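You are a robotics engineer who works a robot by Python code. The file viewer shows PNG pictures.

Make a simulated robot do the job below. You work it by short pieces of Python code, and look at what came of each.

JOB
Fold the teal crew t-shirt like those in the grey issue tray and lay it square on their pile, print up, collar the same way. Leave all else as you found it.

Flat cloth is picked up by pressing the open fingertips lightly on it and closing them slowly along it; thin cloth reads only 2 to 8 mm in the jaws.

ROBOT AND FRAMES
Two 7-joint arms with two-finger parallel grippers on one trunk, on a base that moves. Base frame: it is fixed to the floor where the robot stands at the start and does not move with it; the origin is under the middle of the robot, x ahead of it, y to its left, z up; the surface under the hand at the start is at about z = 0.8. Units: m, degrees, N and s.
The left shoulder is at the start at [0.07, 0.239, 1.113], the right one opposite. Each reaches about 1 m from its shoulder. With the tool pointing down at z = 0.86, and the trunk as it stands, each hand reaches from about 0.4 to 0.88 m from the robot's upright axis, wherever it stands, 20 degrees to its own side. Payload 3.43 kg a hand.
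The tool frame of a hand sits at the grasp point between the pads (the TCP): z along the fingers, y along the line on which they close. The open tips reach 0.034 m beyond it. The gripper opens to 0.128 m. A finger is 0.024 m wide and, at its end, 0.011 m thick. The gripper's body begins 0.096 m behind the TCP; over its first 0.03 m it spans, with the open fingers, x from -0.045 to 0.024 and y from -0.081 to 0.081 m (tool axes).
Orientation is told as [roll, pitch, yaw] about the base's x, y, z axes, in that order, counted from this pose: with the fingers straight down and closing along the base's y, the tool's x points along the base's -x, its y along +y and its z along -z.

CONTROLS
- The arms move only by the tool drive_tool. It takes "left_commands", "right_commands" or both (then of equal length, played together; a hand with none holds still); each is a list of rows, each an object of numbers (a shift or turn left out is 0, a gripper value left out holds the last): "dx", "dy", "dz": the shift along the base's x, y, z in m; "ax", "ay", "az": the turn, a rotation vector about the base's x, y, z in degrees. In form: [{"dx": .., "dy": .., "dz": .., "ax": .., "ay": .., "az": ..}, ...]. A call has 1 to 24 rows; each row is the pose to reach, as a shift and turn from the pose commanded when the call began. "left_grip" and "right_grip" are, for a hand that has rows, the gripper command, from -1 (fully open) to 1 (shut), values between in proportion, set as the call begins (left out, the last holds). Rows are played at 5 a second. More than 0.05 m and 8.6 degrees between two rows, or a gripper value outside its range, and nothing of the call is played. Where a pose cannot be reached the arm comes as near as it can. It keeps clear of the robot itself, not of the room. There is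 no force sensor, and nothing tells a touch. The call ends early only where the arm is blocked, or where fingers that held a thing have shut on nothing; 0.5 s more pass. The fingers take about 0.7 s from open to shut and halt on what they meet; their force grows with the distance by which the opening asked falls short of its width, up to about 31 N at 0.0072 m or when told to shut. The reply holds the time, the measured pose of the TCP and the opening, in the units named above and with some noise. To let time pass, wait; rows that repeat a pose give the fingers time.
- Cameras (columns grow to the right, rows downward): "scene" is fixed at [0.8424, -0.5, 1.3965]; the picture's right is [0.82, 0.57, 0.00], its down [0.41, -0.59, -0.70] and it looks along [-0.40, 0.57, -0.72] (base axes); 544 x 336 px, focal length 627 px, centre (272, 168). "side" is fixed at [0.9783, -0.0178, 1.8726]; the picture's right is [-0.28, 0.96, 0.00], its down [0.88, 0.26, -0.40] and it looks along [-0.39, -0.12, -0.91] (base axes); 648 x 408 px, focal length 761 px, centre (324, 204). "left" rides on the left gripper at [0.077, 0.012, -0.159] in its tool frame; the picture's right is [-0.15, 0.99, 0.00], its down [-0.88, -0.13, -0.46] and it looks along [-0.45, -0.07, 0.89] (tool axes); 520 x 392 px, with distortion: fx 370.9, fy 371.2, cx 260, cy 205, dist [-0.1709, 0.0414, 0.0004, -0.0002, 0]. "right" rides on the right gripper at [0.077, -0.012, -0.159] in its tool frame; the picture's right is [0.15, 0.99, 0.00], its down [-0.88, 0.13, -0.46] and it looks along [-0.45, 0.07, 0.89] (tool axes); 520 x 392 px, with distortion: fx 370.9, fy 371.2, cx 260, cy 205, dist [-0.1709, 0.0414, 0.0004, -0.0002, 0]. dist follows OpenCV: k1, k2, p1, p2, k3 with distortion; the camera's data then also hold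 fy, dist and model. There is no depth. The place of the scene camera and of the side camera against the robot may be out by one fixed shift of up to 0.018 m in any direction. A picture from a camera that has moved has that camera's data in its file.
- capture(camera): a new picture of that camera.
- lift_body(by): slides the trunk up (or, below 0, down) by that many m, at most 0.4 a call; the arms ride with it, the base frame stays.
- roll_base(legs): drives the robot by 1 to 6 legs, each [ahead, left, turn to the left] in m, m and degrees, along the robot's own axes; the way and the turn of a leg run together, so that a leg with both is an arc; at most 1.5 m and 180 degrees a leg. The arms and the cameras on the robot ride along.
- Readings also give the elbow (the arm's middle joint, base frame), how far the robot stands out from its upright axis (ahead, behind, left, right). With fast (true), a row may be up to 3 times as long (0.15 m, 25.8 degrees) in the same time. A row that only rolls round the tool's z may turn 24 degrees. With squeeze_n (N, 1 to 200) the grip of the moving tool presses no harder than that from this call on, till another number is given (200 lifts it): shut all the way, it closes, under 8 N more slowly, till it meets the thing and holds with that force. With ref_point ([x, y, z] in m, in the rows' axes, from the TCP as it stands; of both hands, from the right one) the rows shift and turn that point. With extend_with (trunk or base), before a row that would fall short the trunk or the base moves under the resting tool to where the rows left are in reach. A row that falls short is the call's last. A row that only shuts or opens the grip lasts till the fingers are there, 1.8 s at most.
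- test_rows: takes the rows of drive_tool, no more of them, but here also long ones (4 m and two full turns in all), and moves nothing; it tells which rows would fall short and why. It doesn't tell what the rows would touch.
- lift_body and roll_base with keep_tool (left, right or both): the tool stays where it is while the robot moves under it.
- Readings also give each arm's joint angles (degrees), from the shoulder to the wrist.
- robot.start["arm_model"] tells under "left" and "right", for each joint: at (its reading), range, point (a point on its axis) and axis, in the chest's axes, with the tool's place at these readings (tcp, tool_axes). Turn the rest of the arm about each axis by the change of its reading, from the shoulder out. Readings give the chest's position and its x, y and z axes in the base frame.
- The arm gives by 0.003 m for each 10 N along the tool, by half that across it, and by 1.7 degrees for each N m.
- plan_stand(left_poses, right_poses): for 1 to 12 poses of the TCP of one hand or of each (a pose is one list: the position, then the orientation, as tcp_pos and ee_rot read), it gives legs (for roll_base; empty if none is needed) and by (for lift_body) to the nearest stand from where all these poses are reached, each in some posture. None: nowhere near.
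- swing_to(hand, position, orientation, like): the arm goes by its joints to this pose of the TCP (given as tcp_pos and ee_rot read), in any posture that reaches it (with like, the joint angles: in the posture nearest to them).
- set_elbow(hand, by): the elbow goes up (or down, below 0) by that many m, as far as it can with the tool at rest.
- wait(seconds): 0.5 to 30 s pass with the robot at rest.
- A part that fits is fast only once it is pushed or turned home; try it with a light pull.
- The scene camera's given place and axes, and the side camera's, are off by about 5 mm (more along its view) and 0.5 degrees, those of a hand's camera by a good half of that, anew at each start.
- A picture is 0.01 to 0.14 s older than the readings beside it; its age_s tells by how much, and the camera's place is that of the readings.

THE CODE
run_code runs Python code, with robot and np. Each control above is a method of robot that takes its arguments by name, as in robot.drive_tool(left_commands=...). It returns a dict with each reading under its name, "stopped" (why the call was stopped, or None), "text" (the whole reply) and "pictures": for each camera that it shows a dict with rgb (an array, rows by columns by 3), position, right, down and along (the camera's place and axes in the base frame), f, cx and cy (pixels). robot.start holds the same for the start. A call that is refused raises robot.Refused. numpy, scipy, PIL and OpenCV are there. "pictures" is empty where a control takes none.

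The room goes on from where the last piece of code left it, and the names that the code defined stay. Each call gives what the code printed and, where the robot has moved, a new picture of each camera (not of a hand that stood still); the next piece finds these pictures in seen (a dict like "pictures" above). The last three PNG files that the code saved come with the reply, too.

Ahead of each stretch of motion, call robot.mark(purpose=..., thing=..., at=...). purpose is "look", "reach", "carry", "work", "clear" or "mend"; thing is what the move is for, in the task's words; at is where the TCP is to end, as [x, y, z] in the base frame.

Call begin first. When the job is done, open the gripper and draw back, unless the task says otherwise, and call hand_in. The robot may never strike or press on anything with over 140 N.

Request:
begin()

```text
The code runs in /workdir/runs/start0.
clock: 0.0
left_tcp_pos: [0.68, 0.1029, 1.005]
left_ee_rot: [0.1, 0.1, 0.2]
left_width: 0.1279
left_joint angles: [102.1, 21.9, -89.8, 79.2, 100.1, -96.7, 58.0]
left_elbow: [0.47, 0.369, 1.199]
right_tcp_pos: [0.4581, -0.2512, 1.0165]
right_ee_rot: [0.0, 0.1, 0.0]
right_width: 0.1279
right_joint angles: [107.2, 53.3, -86.0, 126.9, -71.1, 97.8, -104.8]
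right_elbow: [0.339, -0.564, 1.199]
trunk travel left (down, up): [-0.593, 0.347]
robot x, y, heading: [0.0028, 0.0017, 0.0]
stands out: [0.73, 0.3, 0.44, 0.64]
chest position: [0.0048, -0.0009, 1.1124]
chest axes: [[1.0, 0.0, -0.0043], [0.0, 1.0, 0.0008], [0.0043, -0.0008, 1.0]]
at 0 s; pictures: scene, right, left, side
```

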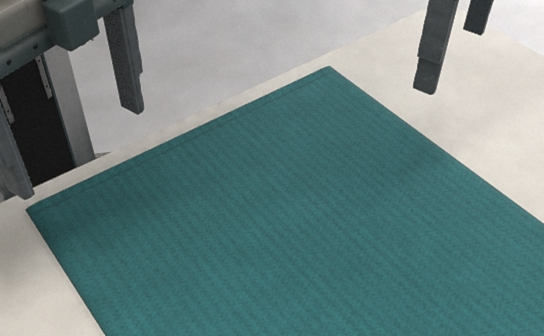

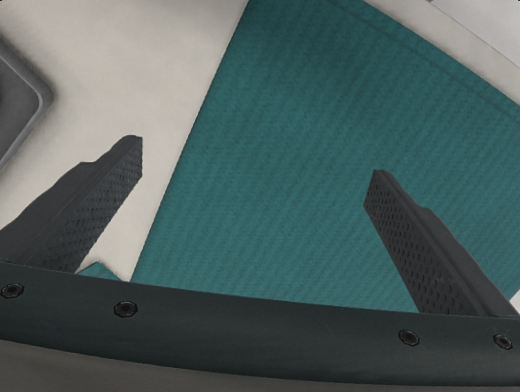

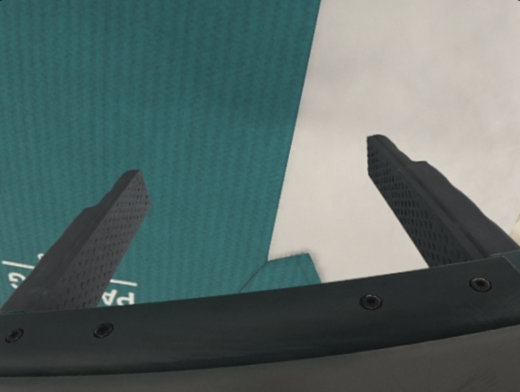

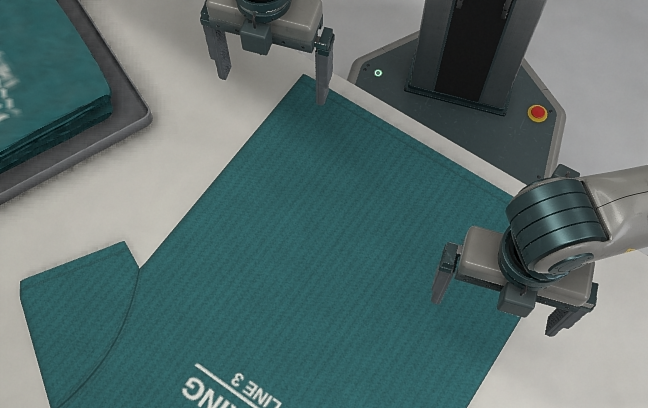

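```python
import numpy as np, cv2
from PIL import Image
S=robot.start
print(S.keys())
for k,v in S['pictures'].items():
    print(k,{a:(b if a!='rgb' else b.shape) for a,b in v.items()})
print(S['arm_model'])
print(S['text'])
def up(name,p,s=2):
    Image.fromarray(p['rgb']).resize((p['rgb'].shape[1]*s,p['rgb'].shape[0]*s),Image.LANCZOS).save(name)
up('side.png',S['pictures']['side'])
up('scene.png',S['pictures']['scene'])
```

```text
dict_keys(['stopped', 'text', 'clock', 'left_tcp_pos', 'left_ee_rot', 'left_width', 'left_joint angles', 'left_elbow', 'right_tcp_pos', 'right_ee_rot', 'right_width', 'right_joint angles', 'right_elbow', 'trunk travel left (down, up)', 'robot x, y, heading', 'stands out', 'chest position', 'chest axes', 'pictures', 'arm_model'])
scene {'position': array([ 0.8424, -0.5   ,  1.3965]), 'right': array([0.8209, 0.5711, 0.    ]), 'down': array([ 0.4093, -0.5882, -0.6975]), 'along': array([-0.3983,  0.5725, -0.7166]), 'f': 627.0, 'cx': 272.0, 'cy': 168.0, 'age_s': 0.095, 'rgb': (336, 544, 3)}
right {'position': array([ 0.3814, -0.2632,  1.1751]), 'right': array([-1.458e-01,  9.894e-01,  7.000e-04]), 'down': array([0.8811, 0.1295, 0.4549]), 'along': array([ 0.4499,  0.0669, -0.8906]), 'f': 370.9, 'cx': 260.0, 'cy': 205.0, 'fy': 371.2, 'dist': array([-0.1709,  0.0414,  0.0004, -0.0002,  0.    ]), 'model': 'radial', 'age_s': 0.028, 'rgb': (392, 520, 3)}
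left {'position': array([0.6028, 0.1129, 1.1638]), 'right': array([0.1445, 0.9896, 0.001 ]), 'down': array([ 0.8813, -0.1292,  0.4546]), 'along': array([ 0.45  , -0.0649, -0.8907]), 'f': 370.9, 'cx': 260.0, 'cy': 205.0, 'fy': 371.2, 'dist': array([-0.1709,  0.0414,  0.0004, -0.0002,  0.    ]), 'model': 'radial', 'age_s': 0.05, 'rgb': (392, 520, 3)}
side {'position': array([ 0.9783, -0.0178,  1.8726]), 'right': array([-0.2849,  0.9585,  0.    ]), 'down': array([ 0.8765,  0.2605, -0.4047]), 'along': array([-0.388 , -0.1153, -0.9144]), 'f': 761.3, 'cx': 324.0, 'cy': 204.0, 'age_s': 0.083, 'rgb': (408, 648, 3)}
{'left': {'at': [102.12, 21.92, -89.78, 79.16, 100.07, -96.67, 58.02], 'range': [[-66.0, 170.0], [-23.0, 147.0], [-147.0, 147.0], [2.0, 144.0], [-164.0, 164.0], [-115.0, 115.0], [-172.0, 172.0]], 'point': [[0.0652, 0.1642, 0.0005], [0.0652, 0.2403, 0.0005], [0.1817, 0.2883, 0.026], [0.4653, 0.37, 0.0882], [0.549, 0.2971, 0.107], [0.6697, 0.1046, 0.1346], [0.6701, 0.1046, 0.0796]], 'axis': [[0.0, -1.0, 0.0008], [-0.2142, 0.0008, 0.9768], [-0.9062, -0.3734, -0.1984], [0.2156, -0.0044, -0.9765], [-0.5277, 0.8409, -0.1203], [-0.8467, -0.5321, -0.0055], [-0.0069, 0.0007, 1.0]], 'slides': [False, False, False, False, False, False, False], 'tcp': [0.6714, 0.1045, -0.1014], 'tool_axes': [[-1.0, -0.0029, -0.0069], [-0.0029, 1.0, -0.0007], [0.0069, -0.0007, -1.0]]}, 'right': {'at': [107.24, 53.31, -86.03, 126.88, -71.09, 97.82, -104.79], 'range': [[-66.0, 170.0], [-23.0, 147.0], [-147.0, 147.0], [2.0, 144.0], [-164.0, 164.0], [-115.0, 115.0], [-172.0, 172.0]], 'point': [[0.0652, -0.1624, 0.0008], [0.0652, -0.2385, 0.0008], [0.1384, -0.3416, 0.024], [0.3336, -0.5625, 0.088], [0.3901, -0.4686, 0.1134], [0.4477, -0.2493, 0.1447], [0.4481, -0.2494, 0.0897]], 'axis': [[0.0, -1.0, 0.0008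], [0.3005, -0.0008, -0.9538], [0.5699, -0.8017, 0.1802], [-0.3528, -0.0407, 0.9348], [0.2516, 0.9581, 0.1366], [-0.9669, 0.2549, -0.0071], [0.007, -0.0013, -1.0]], 'slides': [False, False, False, False, False, False, False], 'tcp': [0.4493, -0.2496, -0.0913], 'tool_axes': [[-1.0, -0.0004, -0.007], [-0.0004, 1.0, -0.0013], [0.007, -0.0013, -1.0]]}}
clock: 0.0
left_tcp_pos: [0.68, 0.1029, 1.005]
left_ee_rot: [0.1, 0.1, 0.2]
left_width: 0.1279
left_joint angles: [102.1, 21.9, -89.8, 79.2, 100.1, -96.7, 58.0]
left_elbow: [0.47, 0.369, 1.199]
right_tcp_pos: [0.4581, -0.2512, 1.0165]
right_ee_rot: [0.0, 0.1, 0.0]
right_width: 0.1279
right_joint angles: [107.2, 53.3, -86.0, 126.9, -71.1, 97.8, -104.8]
right_elbow: [0.339, -0.564, 1.199]
trunk travel left (down, up): [-0.593, 0.347]
robot x, y, heading: [0.0028, 0.0017, 0.0]
stands out: [0.73, 0.3, 0.44, 0.64]
chest position: [0.0048, -0.0009, 1.1124]
chest axes: [[1.0, 0.0, -0.0043], [0.0, 1.0, 0.0008], [0.0043, -0.0008, 1.0]]
at 0 s; pictures: side.png, scene.png
```

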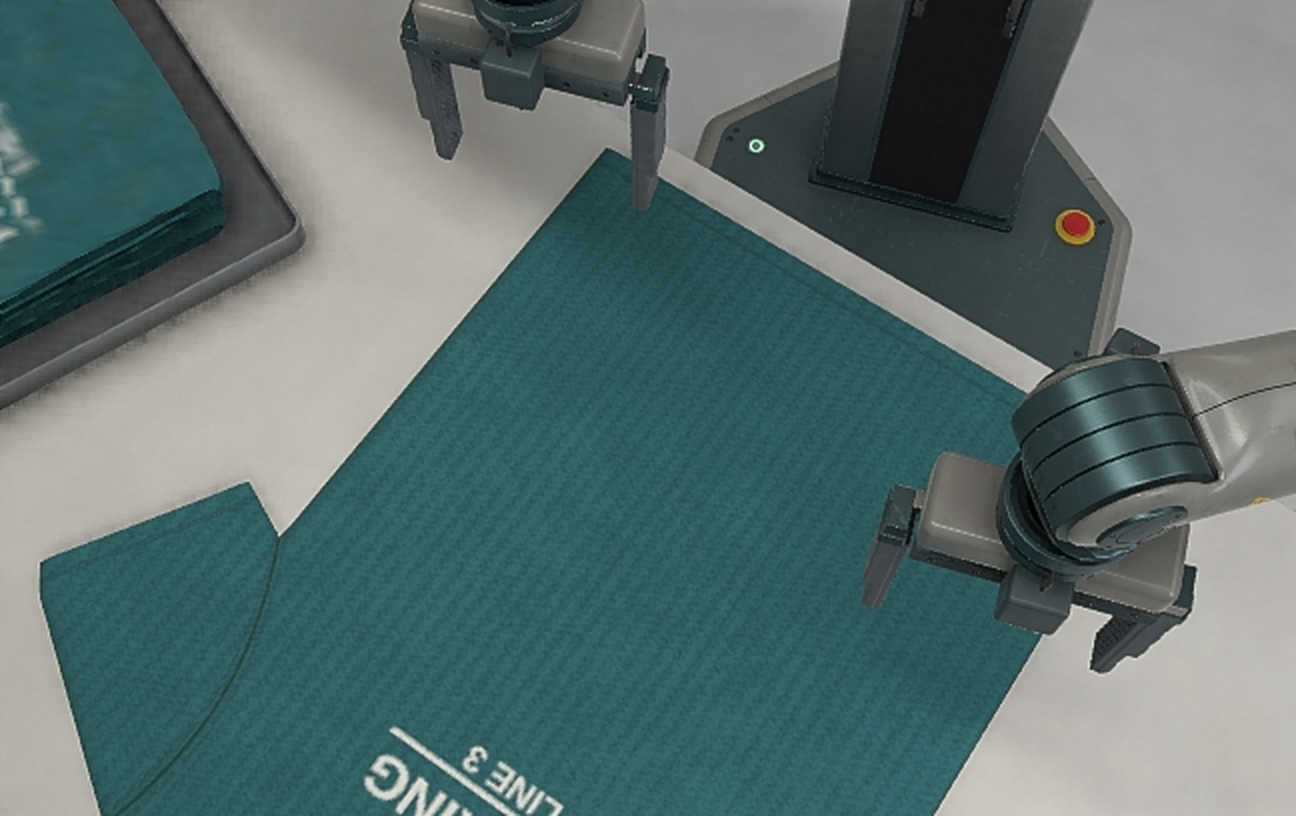

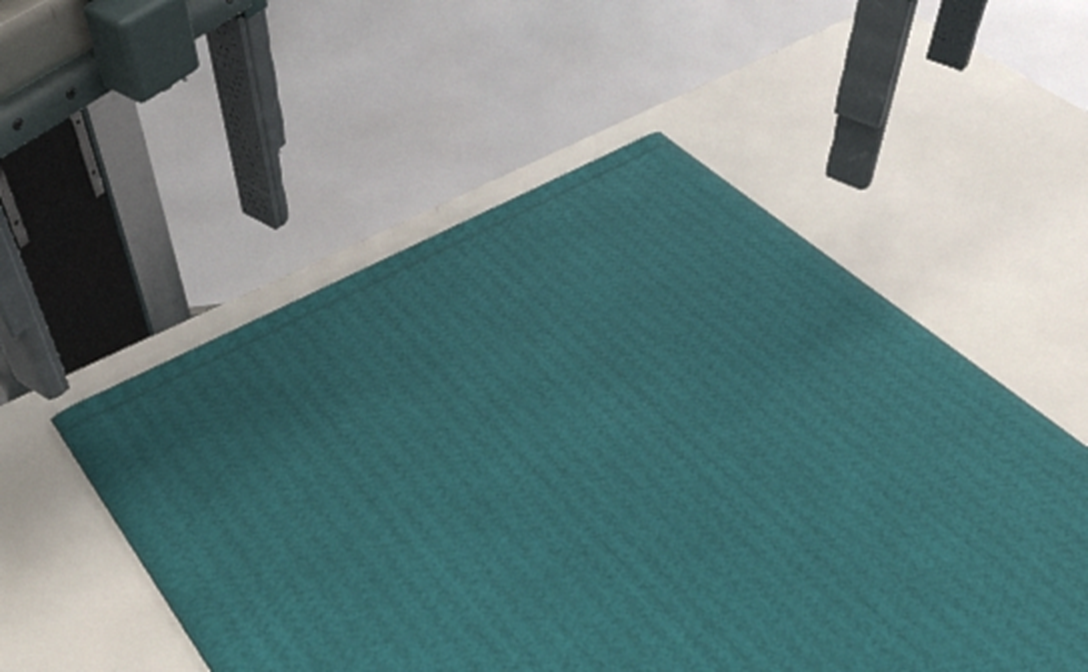

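```python
def proj(p,P):
    P=np.atleast_2d(P)-p['position']
    x=P@p['right'];y=P@p['down'];z=P@p['along']
    xn=x/z;yn=y/z
    ok=z>0.02
    if 'dist' in p:
        k1,k2,p1,p2,k3=p['dist']
        r2=xn*xn+yn*yn
        ok&=r2<1.3
        f=1+k1*r2+k2*r2**2+k3*r2**3
        xd=xn*f+2*p1*xn*yn+p2*(r2+2*xn*xn); yd=yn*f+p1*(r2+2*yn*yn)+2*p2*xn*yn
        xn,yn=xd,yd
    u=p['f']*xn+p['cx'];v=p.get('fy',p['f'])*yn+p['cy']
    u=np.where(ok,u,-100);v=np.where(ok,v,-100)
    return np.stack([u,v],-1)
def ray(p,u,v):
    if 'dist' in p:
        K=np.array([[p['f'],0,p['cx']],[0,p['fy'],p['cy']],[0,0,1]])
        q=cv2.undistortPointsIter(np.array([[[u,v]]],float),K,np.array(p['dist'],float),None,None,(3,100,1e-9))[0,0]
    else: q=[(u-p['cx'])/p['f'],(v-p['cy'])/p['f']]
    d=p['along']+q[0]*p['right']+q[1]*p['down']
    return d/np.linalg.norm(d)
def hit(p,u,v,z=0.8):
    d=ray(p,u,v);return p['position']+d*(z-p['position'][2])/d[2]
def tri(obs):
    A=np.zeros((3,3));b=np.zeros(3)
    for p,u,v in obs:
        d=ray(p,u,v);M=np.eye(3)-np.outer(d,d);A+=M;b+=M@p['position']
    X=np.linalg.solve(A,b)
    return X,[np.round(proj(p,X)[0]-[u,v],1) for p,u,v in obs]
def ortho(p,xr=(0.1,1.4),yr=(-1.1,0.5),z=0.8,res=0.0015,grid=True):
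    xs=np.arange(xr[1],xr[0],-res);ys=np.arange(yr[1],yr[0],-res)
    X,Y=np.meshgrid(xs,ys,indexing='ij')
    uv=proj(p,np.stack([X.ravel(),Y.ravel(),np.full(X.size,z)],-1)).reshape(X.shape+(2,)).astype(np.float32)
    im=cv2.remap(p['rgb'],uv[...,0],uv[...,1],cv2.INTER_CUBIC)
    if grid:
        im=im.copy()
        for x in np.arange(np.ceil(xr[0]*10)/10,xr[1],0.1):
            r=int(round((xr[1]-x)/res));cv2.line(im,(0,r),(im.shape[1],r),(255,255,0),1) if False else None
            cv2.putText(im,'%.1f'%x,(2,r+4),0,0.45,(255,80,80),1)
            for y in np.arange(np.ceil(yr[0]*10)/10,yr[1],0.1):
                c=int(round((yr[1]-y)/res));cv2.drawMarker(im,(c,r),(255,200,0),0,7,1)
        for y in np.arange(np.ceil(yr[0]*10)/10,yr[1],0.1):
            c=int(round((yr[1]-y)/res));cv2.putText(im,'%.1f'%y,(c-14,12),0,0.45,(255,80,80),1)
    return im
P0=S['pictures']
Image.fromarray(ortho(P0['side'])).save('o1.png')
a=ortho(P0['left']);b=ortho(P0['right']);c=ortho(P0['scene'])
Image.fromarray(np.where(a.sum(-1,keepdims=True)>0,a,b)).save('o2.png')
Image.fromarray(np.where(b.sum(-1,keepdims=True)>0,b,c)).save('o3.png')
print(tri([(P0['side'],304,74),(P0['scene'],26,209)]))
print(tri([(P0['side'],139.5,268.5),(P0['right'],130,283)]))
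print(tri([(P0['side'],124,241),(P0['right'],99,261)]))
for n,q in dict(hemR=(304,74),pitR=(139.5,268.5),cuffRin=(124,241),cuffRout=(20.5,281),tray=(152,117)).items(): print(n,hit(P0['side'],*q))
print(hit(P0['scene'],26,209),hit(P0['scene'],330,66))
print(hit(P0['left'],268,260),hit(P0['left'],308,253))
```

```text
(array([ 0.29899   , -0.25503131,  0.7950359 ]), [array([-0.2, -1.9]), array([2.3, 1.2])])
(array([ 0.70333194, -0.38426989,  0.80674034]), [array([-0.4, -0.2]), array([ 0.5, -0.1])])
(array([ 0.67088066, -0.42124186,  0.81169887]), [array([-0.5, -0.3]), array([ 0.6, -0. ])])
hemR [ 0.30554098 -0.25250211  0.8       ]
pitR [ 0.70164458 -0.38583841  0.8       ]
cuffRin [ 0.66761859 -0.42481313  0.8       ]
cuffRout [ 0.76972657 -0.54669193  0.8       ]
tray [ 0.45469873 -0.46458435  0.8       ]
[ 0.29958498 -0.25742036  0.8       ] [0.45772811 0.21308987 0.8       ]
[0.86101328 0.08519329 0.8       ] [0.8580684  0.13351167 0.8       ]
at 0 s; pictures: o1.png, o2.png, o3.png
```

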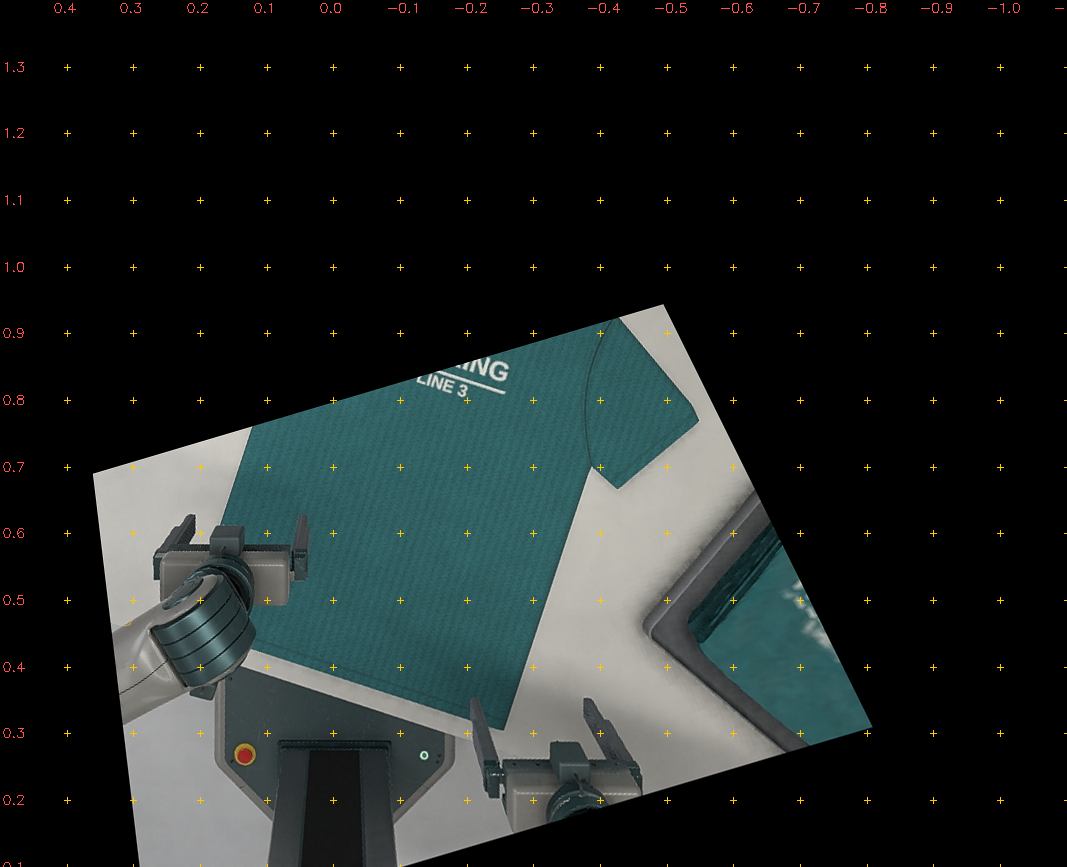

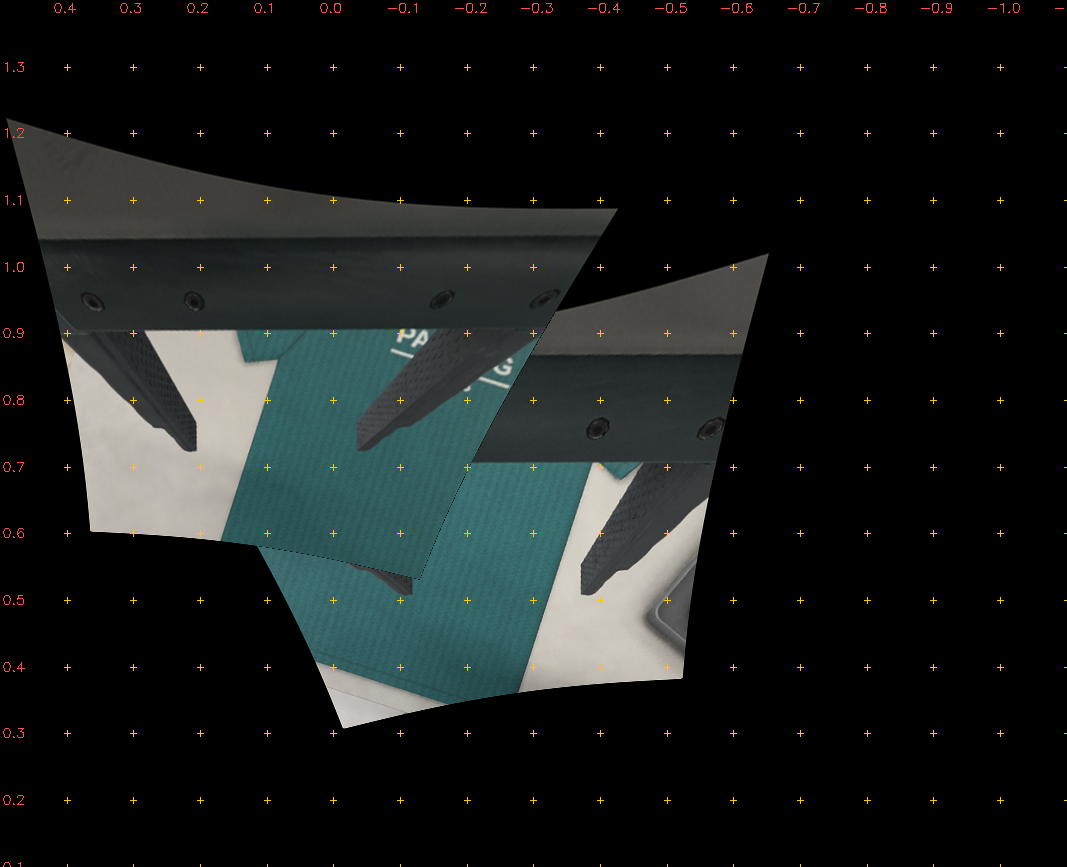

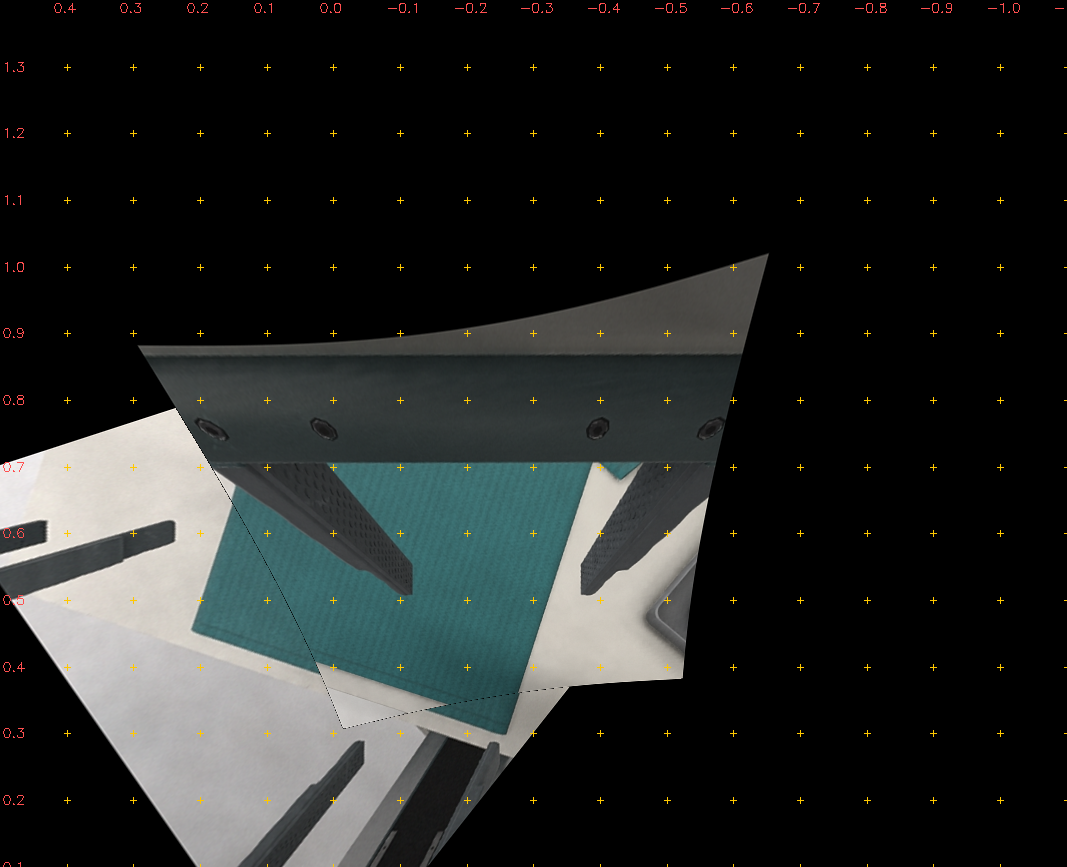

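```python
from scipy.spatial.transform import Rotation as Ro, Slerp
R0=np.diag([-1.,1,-1])
def RM(rpy): return Ro.from_euler('xyz',rpy,degrees=True).as_matrix()@R0
def RPY(R): return Ro.from_matrix(R@R0).as_euler('xyz',degrees=True)
cmd={}
def sync(r,hands=('left','right')):
    for h in hands: cmd[h]=(np.array(r[h+'_tcp_pos'],float),RM(r[h+'_ee_rot']))
sync(S); last=S
def rows_for(h,poses):
    p0,Ra=cmd[h];out=[]
    for p,R in poses:
        d=p-p0;rv=Ro.from_matrix(R@Ra.T).as_rotvec(degrees=True)
        out.append(dict(dx=float(d[0]),dy=float(d[1]),dz=float(d[2]),ax=float(rv[0]),ay=float(rv[1]),az=float(rv[2])))
    return out
def nsteps(a,b,ds=0.045,da=8):
    return int(max(1,np.ceil(np.linalg.norm(b[0]-a[0])/ds),np.ceil(np.degrees(Ro.from_matrix(b[1]@a[1].T).magnitude())/da)))
def lerp(a,b,n):
    sl=Slerp([0,1],Ro.from_matrix([a[1],b[1]]))
    return [(a[0]+(b[0]-a[0])*t,sl(t).as_matrix()) for t in np.arange(1,n+1)/n]
def path(way,ds=0.045,da=8):
    # way: dict hand -> list of (p,R), equal length
    out={h:[] for h in way};cur={h:cmd[h] for h in way}
    for i in range(len(next(iter(way.values())))):
        n=max(nsteps(cur[h],way[h][i],ds,da) for h in way)
        for h in way:
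            out[h]+=lerp(cur[h],way[h][i],n);cur[h]=way[h][i]
    return out
def brief(r):
    print('t',r['clock'],'stopped',r['stopped'])
    for h in('left','right'): print(' ',h,r[h+'_tcp_pos'],r[h+'_ee_rot'],'w',r[h+'_width'],'q',r[h+'_joint angles'],'elb',r[h+'_elbow'])
    print('  base',r['robot x, y, heading'],'chest',r['chest position'])
def play(tr,grip=None,quiet=False,**kw):
    global last
    n=len(next(iter(tr.values())))
    for s in range(0,n,24):
        a={h+'_commands':rows_for(h,tr[h][s:s+24]) for h in tr}
        if grip and s==0:
            for h in grip:a[h+'_grip']=grip[h]
        r=robot.drive_tool(**a,**kw);last=r
        for h in tr: cmd[h]=tr[h][s:s+24][-1]
        if r['stopped']:
            print(r['text']);sync(r,list(tr));return r
    if not quiet: brief(r)
    return r
def test(tr):
    r=robot.test_rows(**{h+'_commands':rows_for(h,tr[h]) for h in tr});print(r['text']);return r
def pose(p,rpy): return (np.array(p,float),RM(rpy))
tr=path({'left':[pose([0.72,-0.06,1.24],[0,-5,-18.5])],'right':[pose([0.38,-0.62,1.25],[0,0,-40])]})
test(tr)
```

```text
left hand would fall short: row 10 (row 10: the arm is stretched; short by 0.023 m and 2.0 degrees; the last pose is in reach with the trunk moved by 0.05 m; with extend_with the robot looks for a place from which the rows are in reach)
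right hand would fall short: row 8, 9, 10 (row 8: joint 1, 6 at its end (1 is at the shoulder); short by 0.027 m and 2.0 degrees; another posture of the arm reaches the last pose; with extend_with the robot looks for a place from which the rows are in reach)
at 0 s; pictures: scene, side
```

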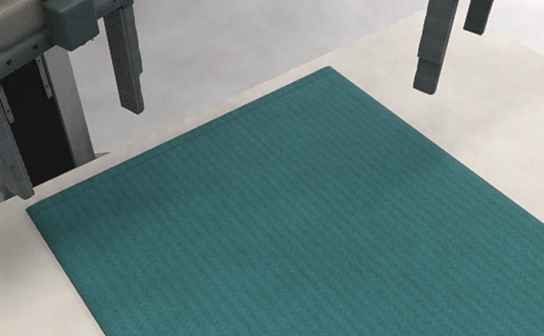

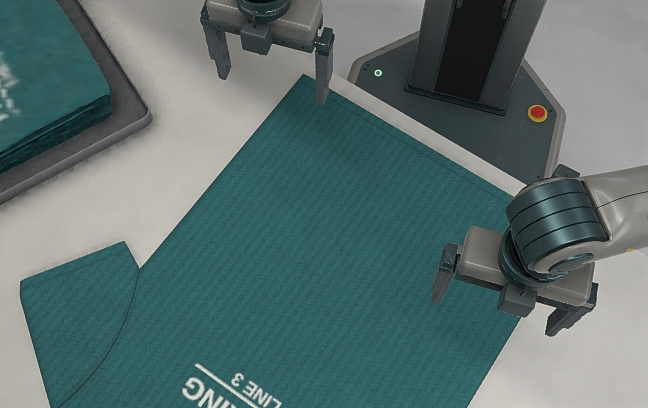

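```python
for L,Rr in [(pose([0.68,-0.04,1.2],[0,-12,-18.5]),pose([0.36,-0.56,1.2],[0,-10,-45])),
             (pose([0.70,-0.04,1.2],[0,-12,-18.5]),pose([0.40,-0.58,1.18],[0,-5,-45])),
             (pose([0.70,-0.04,1.22],[0,-15,-18.5]),pose([0.38,-0.56,1.22],[0,-15,-45]))]:
    test(path({'left':[L],'right':[Rr]}))
```

```text
right hand would fall short: row 8, 9 (row 8: joint 1, 6 at its end (1 is at the shoulder); short by 0.03 m and 4.0 degrees; another posture of the arm reaches the last pose; with extend_with the robot looks for a place from which the rows are in reach)
right hand would fall short: row 9 (row 9: joint 1, 6 at its end (1 is at the shoulder); short by 0.032 m and 4.0 degrees; another posture of the arm reaches the last pose; with extend_with the robot looks for a place from which the rows are in reach)
right hand would fall short: row 8, 9 (row 8: joint 1, 6 at its end (1 is at the shoulder); short by 0.018 m and 2.0 degrees; another posture of the arm reaches the last pose; with extend_with the robot looks for a place from which the rows are in reach)
at 0 s; pictures: scene, side
```

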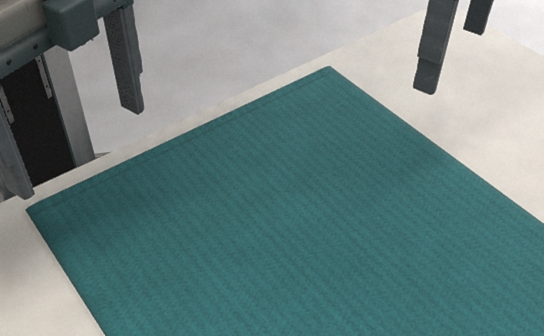

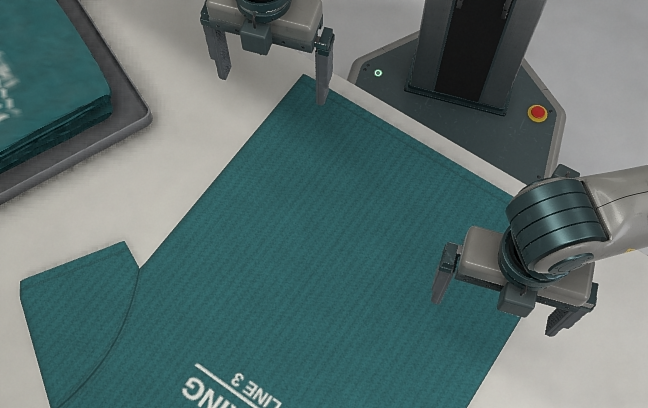

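```python
AM=S['arm_model']
def fk(h,q,full=False):
    m=AM[h];R=np.eye(3);t=np.zeros(3);ax=[];pt=[]
    for i in range(7):
        a=np.array(m['axis'][i]);a=a/np.linalg.norm(a);p=np.array(m['point'][i])
        ax.append(R@a);pt.append(R@p+t)
        th=np.radians(q[i]-m['at'][i]);K=np.array([[0,-a[2],a[1]],[a[2],0,-a[0]],[-a[1],a[0],0]])
        Ri=np.eye(3)+np.sin(th)*K+(1-np.cos(th))*K@K
        t=R@(p-Ri@p)+t;R=R@Ri
    P=R@np.array(m['tcp'])+t;T=R@np.array(m['tool_axes']).T
    return (P,T,np.array(ax),np.array(pt)) if full else (P,T)
Cp=np.array(S['chest position']);Ca=np.array(S['chest axes']).T
for h in('left','right'):
    P,T=fk(h,S[h+'_joint angles']);print(Cp+Ca@P,RPY(Ca@T))
import io,contextlib
def t2(tr):
    return robot.test_rows(**{h+'_commands':rows_for(h,tr[h]) for h in tr})
for Rr in [pose([0.42,-0.52,1.18],[0,-10,-50]),pose([0.45,-0.56,1.18],[0,-5,-50]),pose([0.42,-0.56,1.15],[0,-5,-45]),pose([0.42,-0.50,1.22],[0,-15,-55])]:
    print(t2(path({'left':[pose([0.70,-0.04,1.2],[0,-12,-18.5])],'right':[Rr]}))['text'][:300])
```

```text
[0.67532641 0.10348409 1.00781445] [ 0.04642287 -0.08060881  0.0877827 ]
[ 0.45364479 -0.25021929  1.01882258] [-0.0046434  -0.15427196  0.06516816]
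every row is in reach
every row is in reach
every row is in reach
every row is in reach
at 0 s; pictures: scene, side
```

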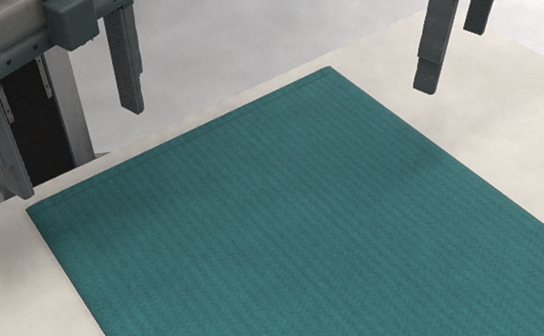

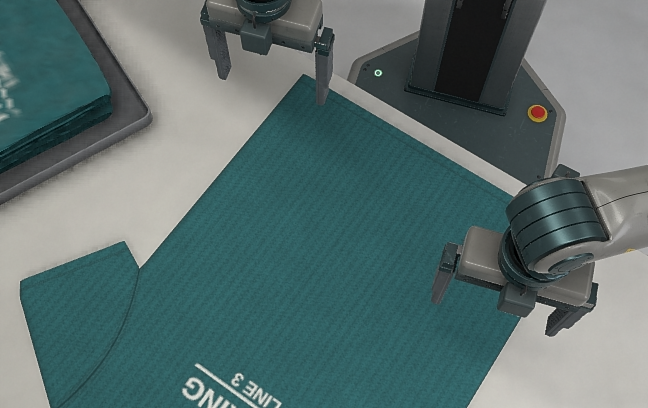

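```python
tr=path({'left':[pose([0.72,-0.04,1.2],[0,-10,-22])],'right':[pose([0.44,-0.56,1.19],[0,-5,-55])]})
print(t2(tr)['text'][:200])
if t2(tr)['text'].startswith('every'):
    robot.mark(purpose='look',thing='the pile in the grey issue tray and the collar of the t-shirt',at=[0.44,-0.56,1.19])
    r=play(tr)
    L1=robot.capture(camera='left')['pictures']['left'];R1=robot.capture(camera='right')['pictures']['right']
    up('l.png',L1);up('r.png',R1)
```

```text
every row is in reach
t 3.1 stopped None
  left [0.7185, -0.0396, 1.2014] [0.2, -10.0, -22.1] w 0.1279 q [115.7, -1.7, -82.8, 44.0, 99.3, -103.3, 26.5] elb [0.453, 0.195, 1.301]
  right [0.4386, -0.5598, 1.1906] [-0.1, -5.0, -55.2] w 0.1279 q [161.7, 70.4, -129.3, 96.9, -70.9, 115.8, -102.8] elb [0.142, -0.635, 1.265]
  base [0.0028, 0.0017, 0.0] chest [0.004, -0.0024, 1.112]
at 3 s; pictures: scene, right, left, side, l.png, r.png
```

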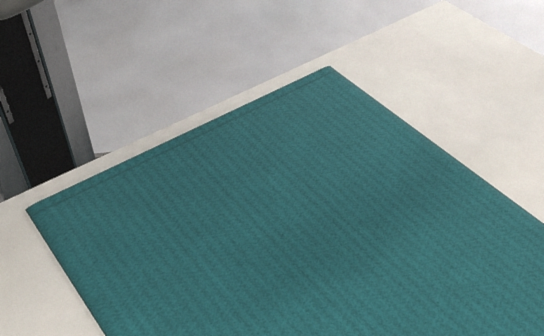

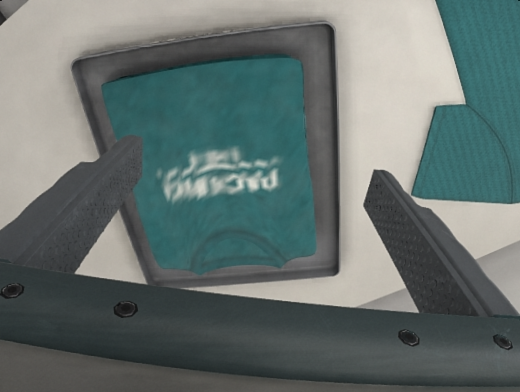

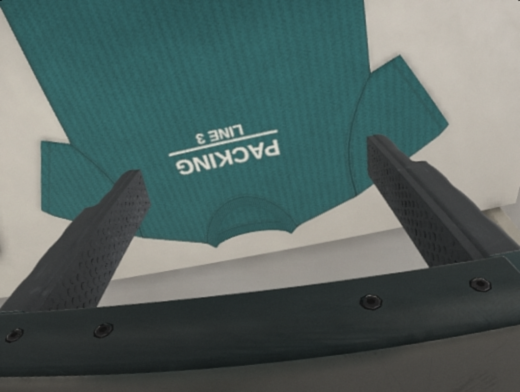

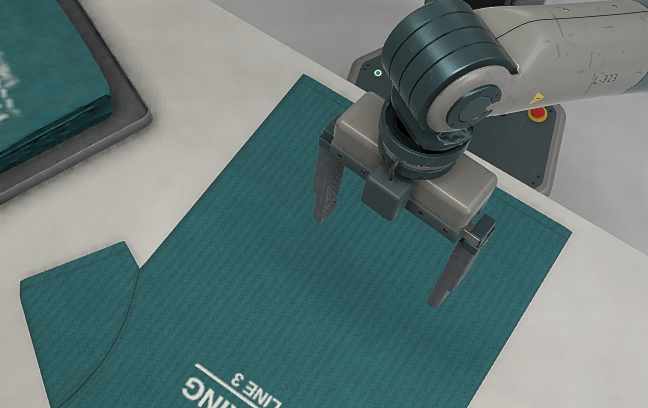

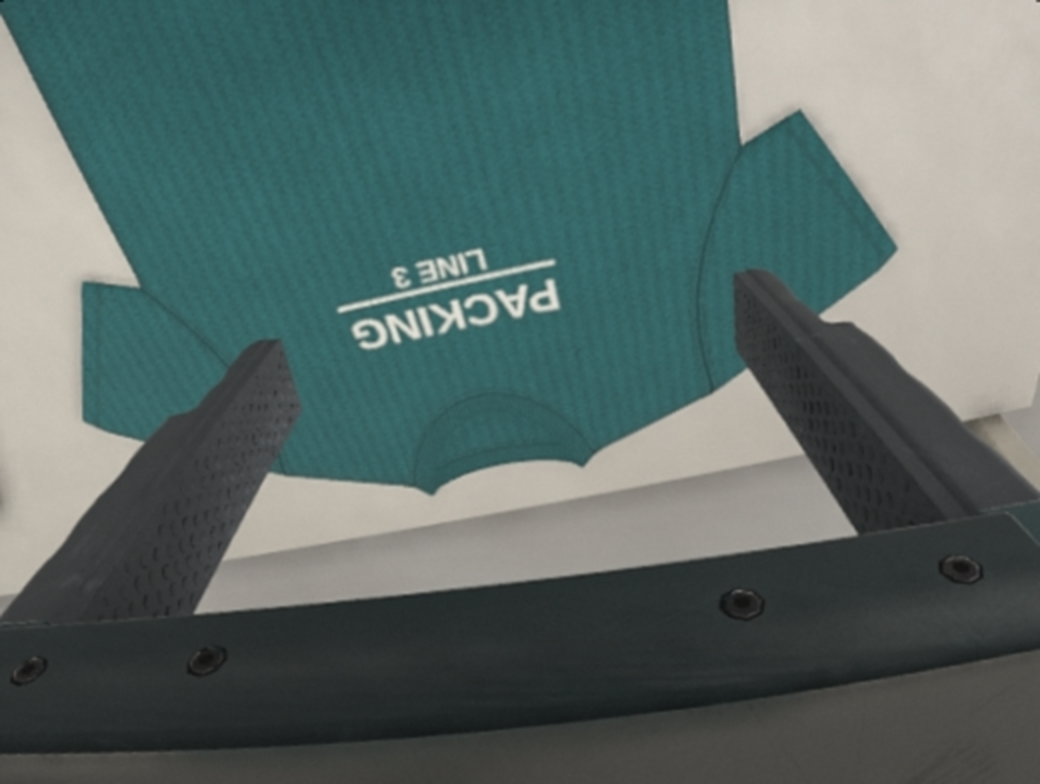

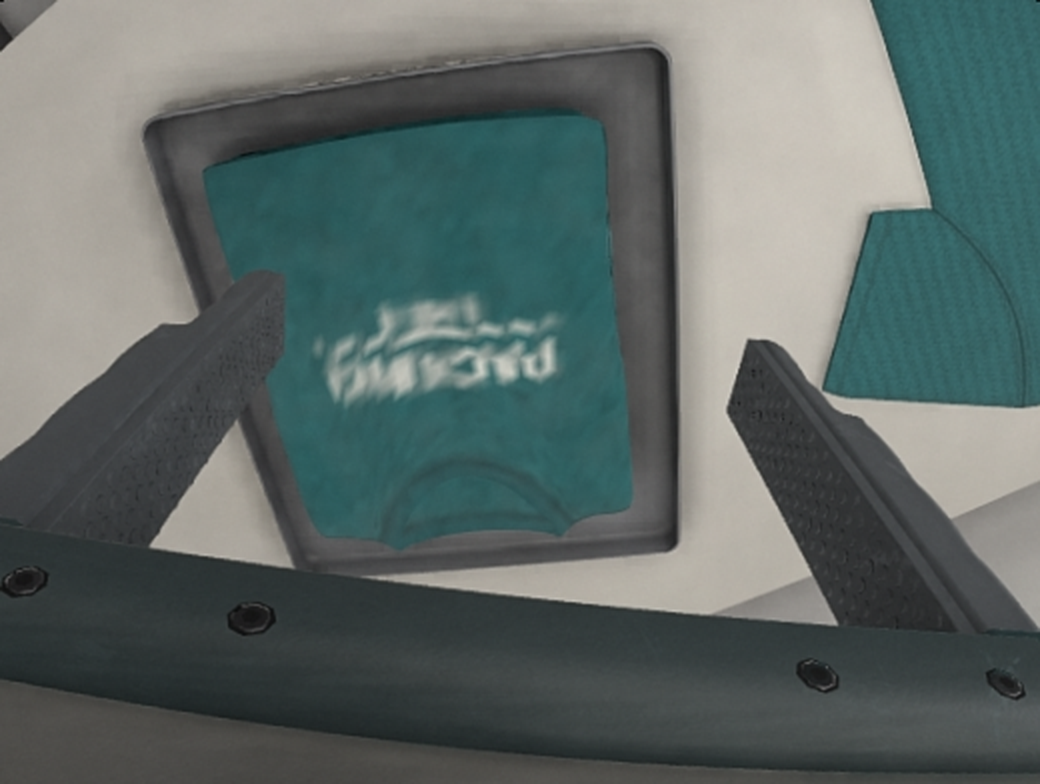

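```python
P1=dict(seen)
print(P1.keys())
print('pile near-left corner',tri([(P1['side'],109.5,95),(R1,300.5,60)]))
print('tray corner',tri([(P1['side'],150.5,117),(R1,332,24)]))
print('pitR',tri([(P1['side'],139.5,268.5),(R1,466,104.5),(L1,70,144),(P0['right'],130,283)]))
print('cuffRin',tri([(P1['side'],124,241),(R1,436,106.5),(L1,41,141),(P0['right'],99,261)]))
print('cuffRin',tri([(R1,436,106.5),(L1,41,141)]))
print('cuffRout',tri([(R1,412,195),(L1,41.5,210)]))
print('pitL',tri([(P0['left'],268,260),(L1,370.5,73)]))
print('cuffLin',tri([(P0['left'],308,253),(L1,400.5,54.5)]))
print('hemL',tri([(P1['side'],572,233),(P1['scene'],330,66)]))
Image.fromarray(ortho(L1,xr=(0.5,1.4),yr=(-0.8,0.6),res=0.0012)).save('o1.png')
Image.fromarray(ortho(R1,xr=(0.1,1.0),yr=(-1.2,-0.3),z=0.85,res=0.001)).save('o2.png')
Image.fromarray(P1['side']['rgb'][0:220,0:180]).resize((900,1100),Image.LANCZOS).save('o3.png')
```

```text
dict_keys(['scene', 'right', 'left', 'side'])
pile near-left corner (array([ 0.46712806, -0.52151845,  0.85881544]), [array([-2.4,  0.3]), array([ 0.7, -3. ])])
tray corner (array([ 0.46910311, -0.4612164 ,  0.82293963]), [array([-2.9,  0.7]), array([ 0.7, -3.6])])
pitR (array([ 0.70593028, -0.38743716,  0.80501608]), [array([-2.8,  1.2]), array([ 1.7, -2.1]), array([-0.2, -1.7]), array([-1.4,  0.3])])
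cuffRin (array([ 0.67314225, -0.42499746,  0.80840254]), [array([-2.9,  1.2]), array([ 2. , -1.9]), array([-0.5, -1.3]), array([-1.2, -0.5])])
cuffRin (array([ 0.67549306, -0.42875154,  0.80498335]), [array([0.1, 0.1]), array([ 0. , -0.1])])
cuffRout (array([ 0.77595018, -0.54724336,  0.805171  ]), [array([-0.2, -0.6]), array([0.1, 0.5])])
pitL (array([0.86418914, 0.0839222 , 0.79420714]), [array([-0.8, -0.5]), array([0.7, 0.2])])
cuffLin (array([0.85493962, 0.13302298, 0.8041161 ]), [array([-0.3, -0.1]), array([0.2, 0. ])])
hemL (array([0.45516015, 0.22259243, 0.7913404 ]), [array([ 0.2, -1.7]), array([1.3, 0.9])])
at 3 s; pictures: o1.png, o2.png, o3.png
```

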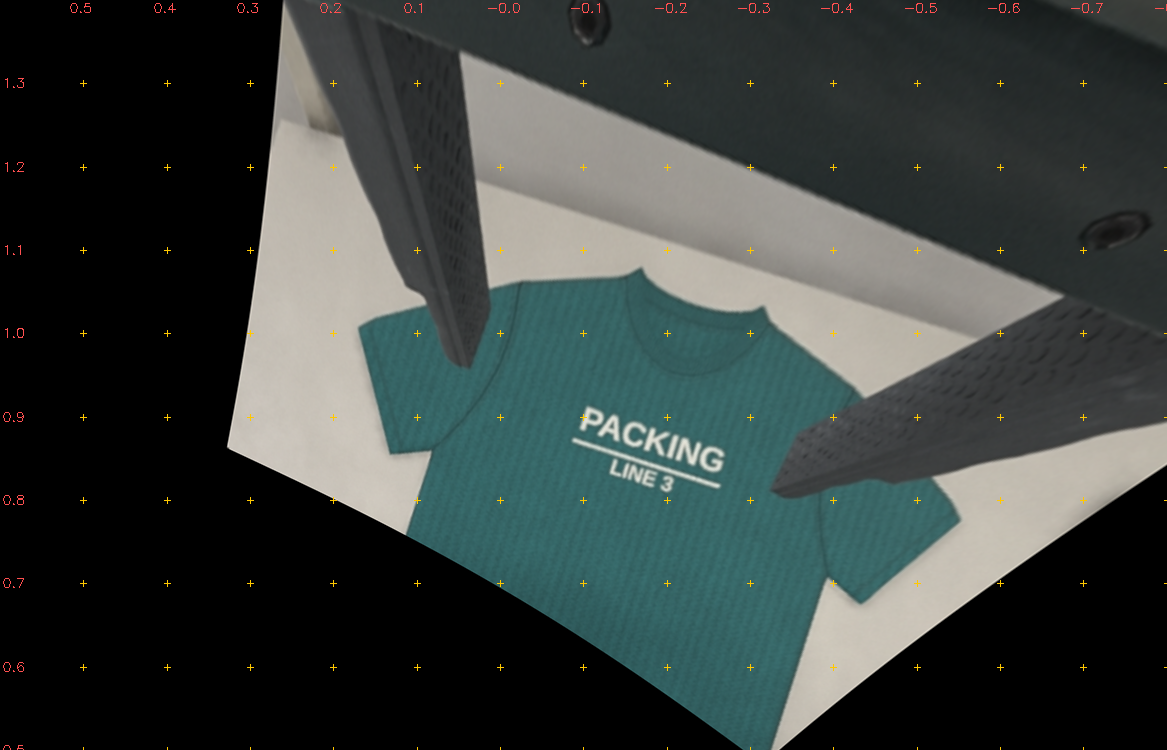

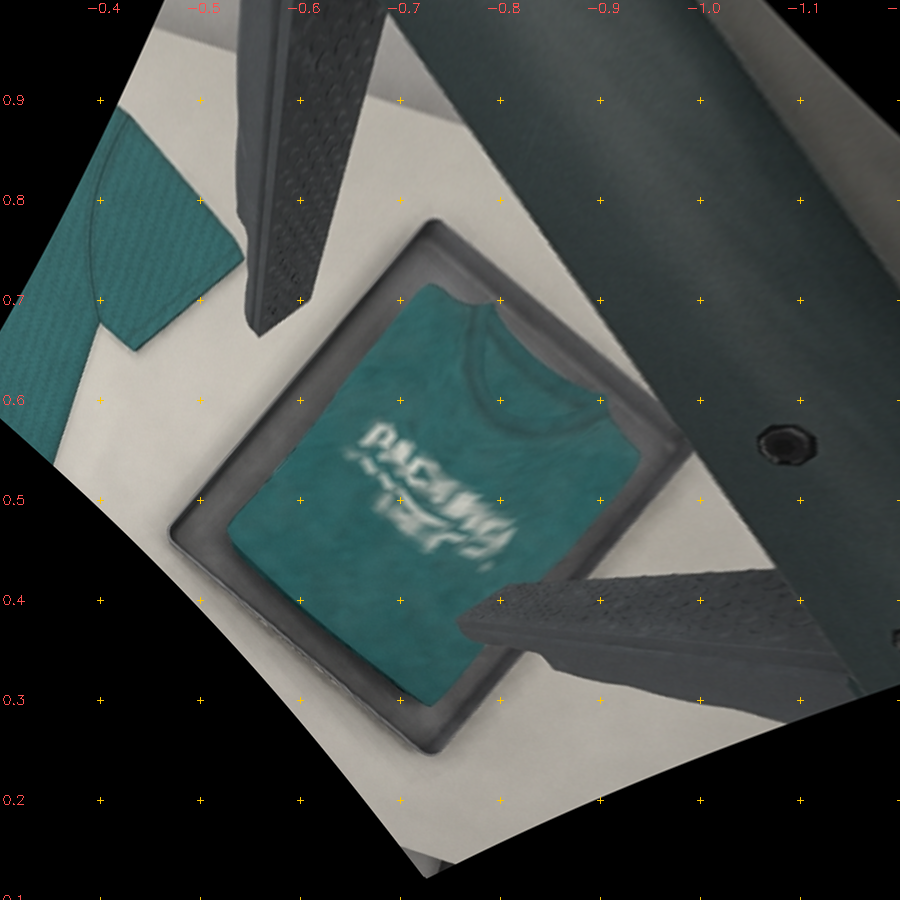

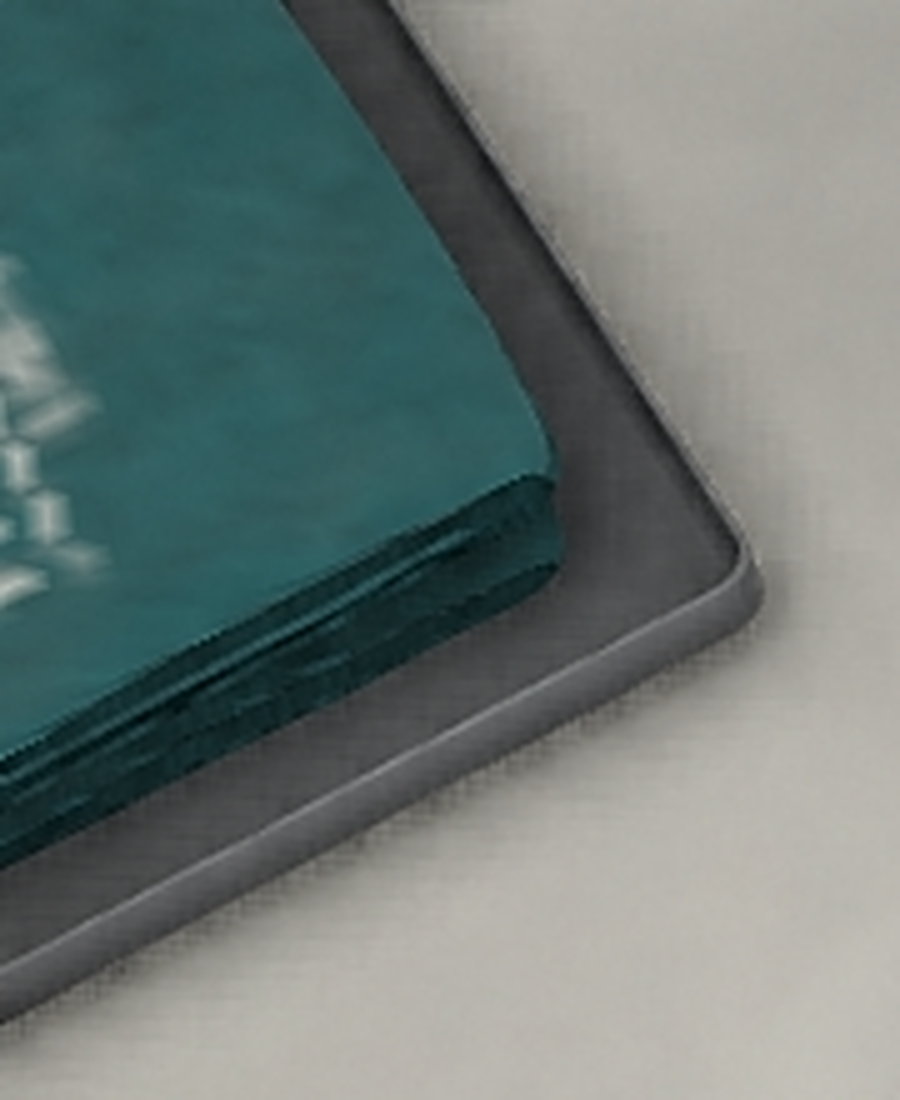

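```python
import shutil, os
print(os.cpu_count())
def avg(cam,n=5):
    ps=[robot.capture(camera=cam)['pictures'][cam] for _ in range(n)]
    p=dict(ps[-1]);p['rgb']=np.mean([q['rgb'] for q in ps],0).round().astype(np.uint8);return p
A1={c:avg(c) for c in('side','scene','left','right')}
def crop(p,box,s,name=None):
    x0,y0,x1,y1=box
    im=np.array(Image.fromarray(p['rgb'][y0:y1,x0:x1]).resize(((x1-x0)*s,(y1-y0)*s),Image.BICUBIC))
    st=10 if s>=6 else 20
    for x in range((x0//st+1)*st,x1,st):
        cv2.line(im,(int((x-x0+.5)*s),0),(int((x-x0+.5)*s),6),(255,255,0),1);cv2.putText(im,str(x),(int((x-x0)*s)-10,18),0,0.4,(255,255,0),1)
    for y in range((y0//st+1)*st,y1,st):
        cv2.line(im,(0,int((y-y0+.5)*s)),(6,int((y-y0+.5)*s)),(255,255,0),1);cv2.putText(im,str(y),(8,int((y-y0+.5)*s)+4),0,0.4,(255,255,0),1)
    if name: Image.fromarray(im).save(name)
    return im
crop(P0['side'],(320,0,600,220),4,'a.png')
crop(A1['left'],(300,150,520,320),5,'b.png')
crop(A1['right'],(0,0,200,150),5,'c.png')
for z in(0.15,0.2,0.25,0.3,0.35):
    print(z,[np.round(hit(P0['side'],*q,z)[:2],3) for q in[(565,112),(355,60),(349,80),(549,192),(405,90),(505,115)]])
```

```text
2
0.15 [array([-0.184,  0.294]), array([-0.184, -0.276]), array([-0.118, -0.274]), array([0.056, 0.293]), array([-0.13 , -0.123]), array([-0.131,  0.145])]
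0.2 [array([-0.151,  0.285]), array([-0.15 , -0.268]), array([-0.086, -0.267]), array([0.083, 0.284]), array([-0.098, -0.12 ]), array([-0.098,  0.141])]
0.25 [array([-0.117,  0.276]), array([-0.117, -0.261]), array([-0.055, -0.259]), array([0.11 , 0.275]), array([-0.066, -0.117]), array([-0.066,  0.136])]
0.3 [array([-0.083,  0.267]), array([-0.083, -0.253]), array([-0.023, -0.252]), array([0.137, 0.266]), array([-0.034, -0.114]), array([-0.034,  0.131])]
0.35 [array([-0.049,  0.258]), array([-0.049, -0.246]), array([ 0.009, -0.244]), array([0.163, 0.257]), array([-0.002, -0.111]), array([-0.002,  0.126])]
at 3 s; pictures: a.png, b.png, c.png
```

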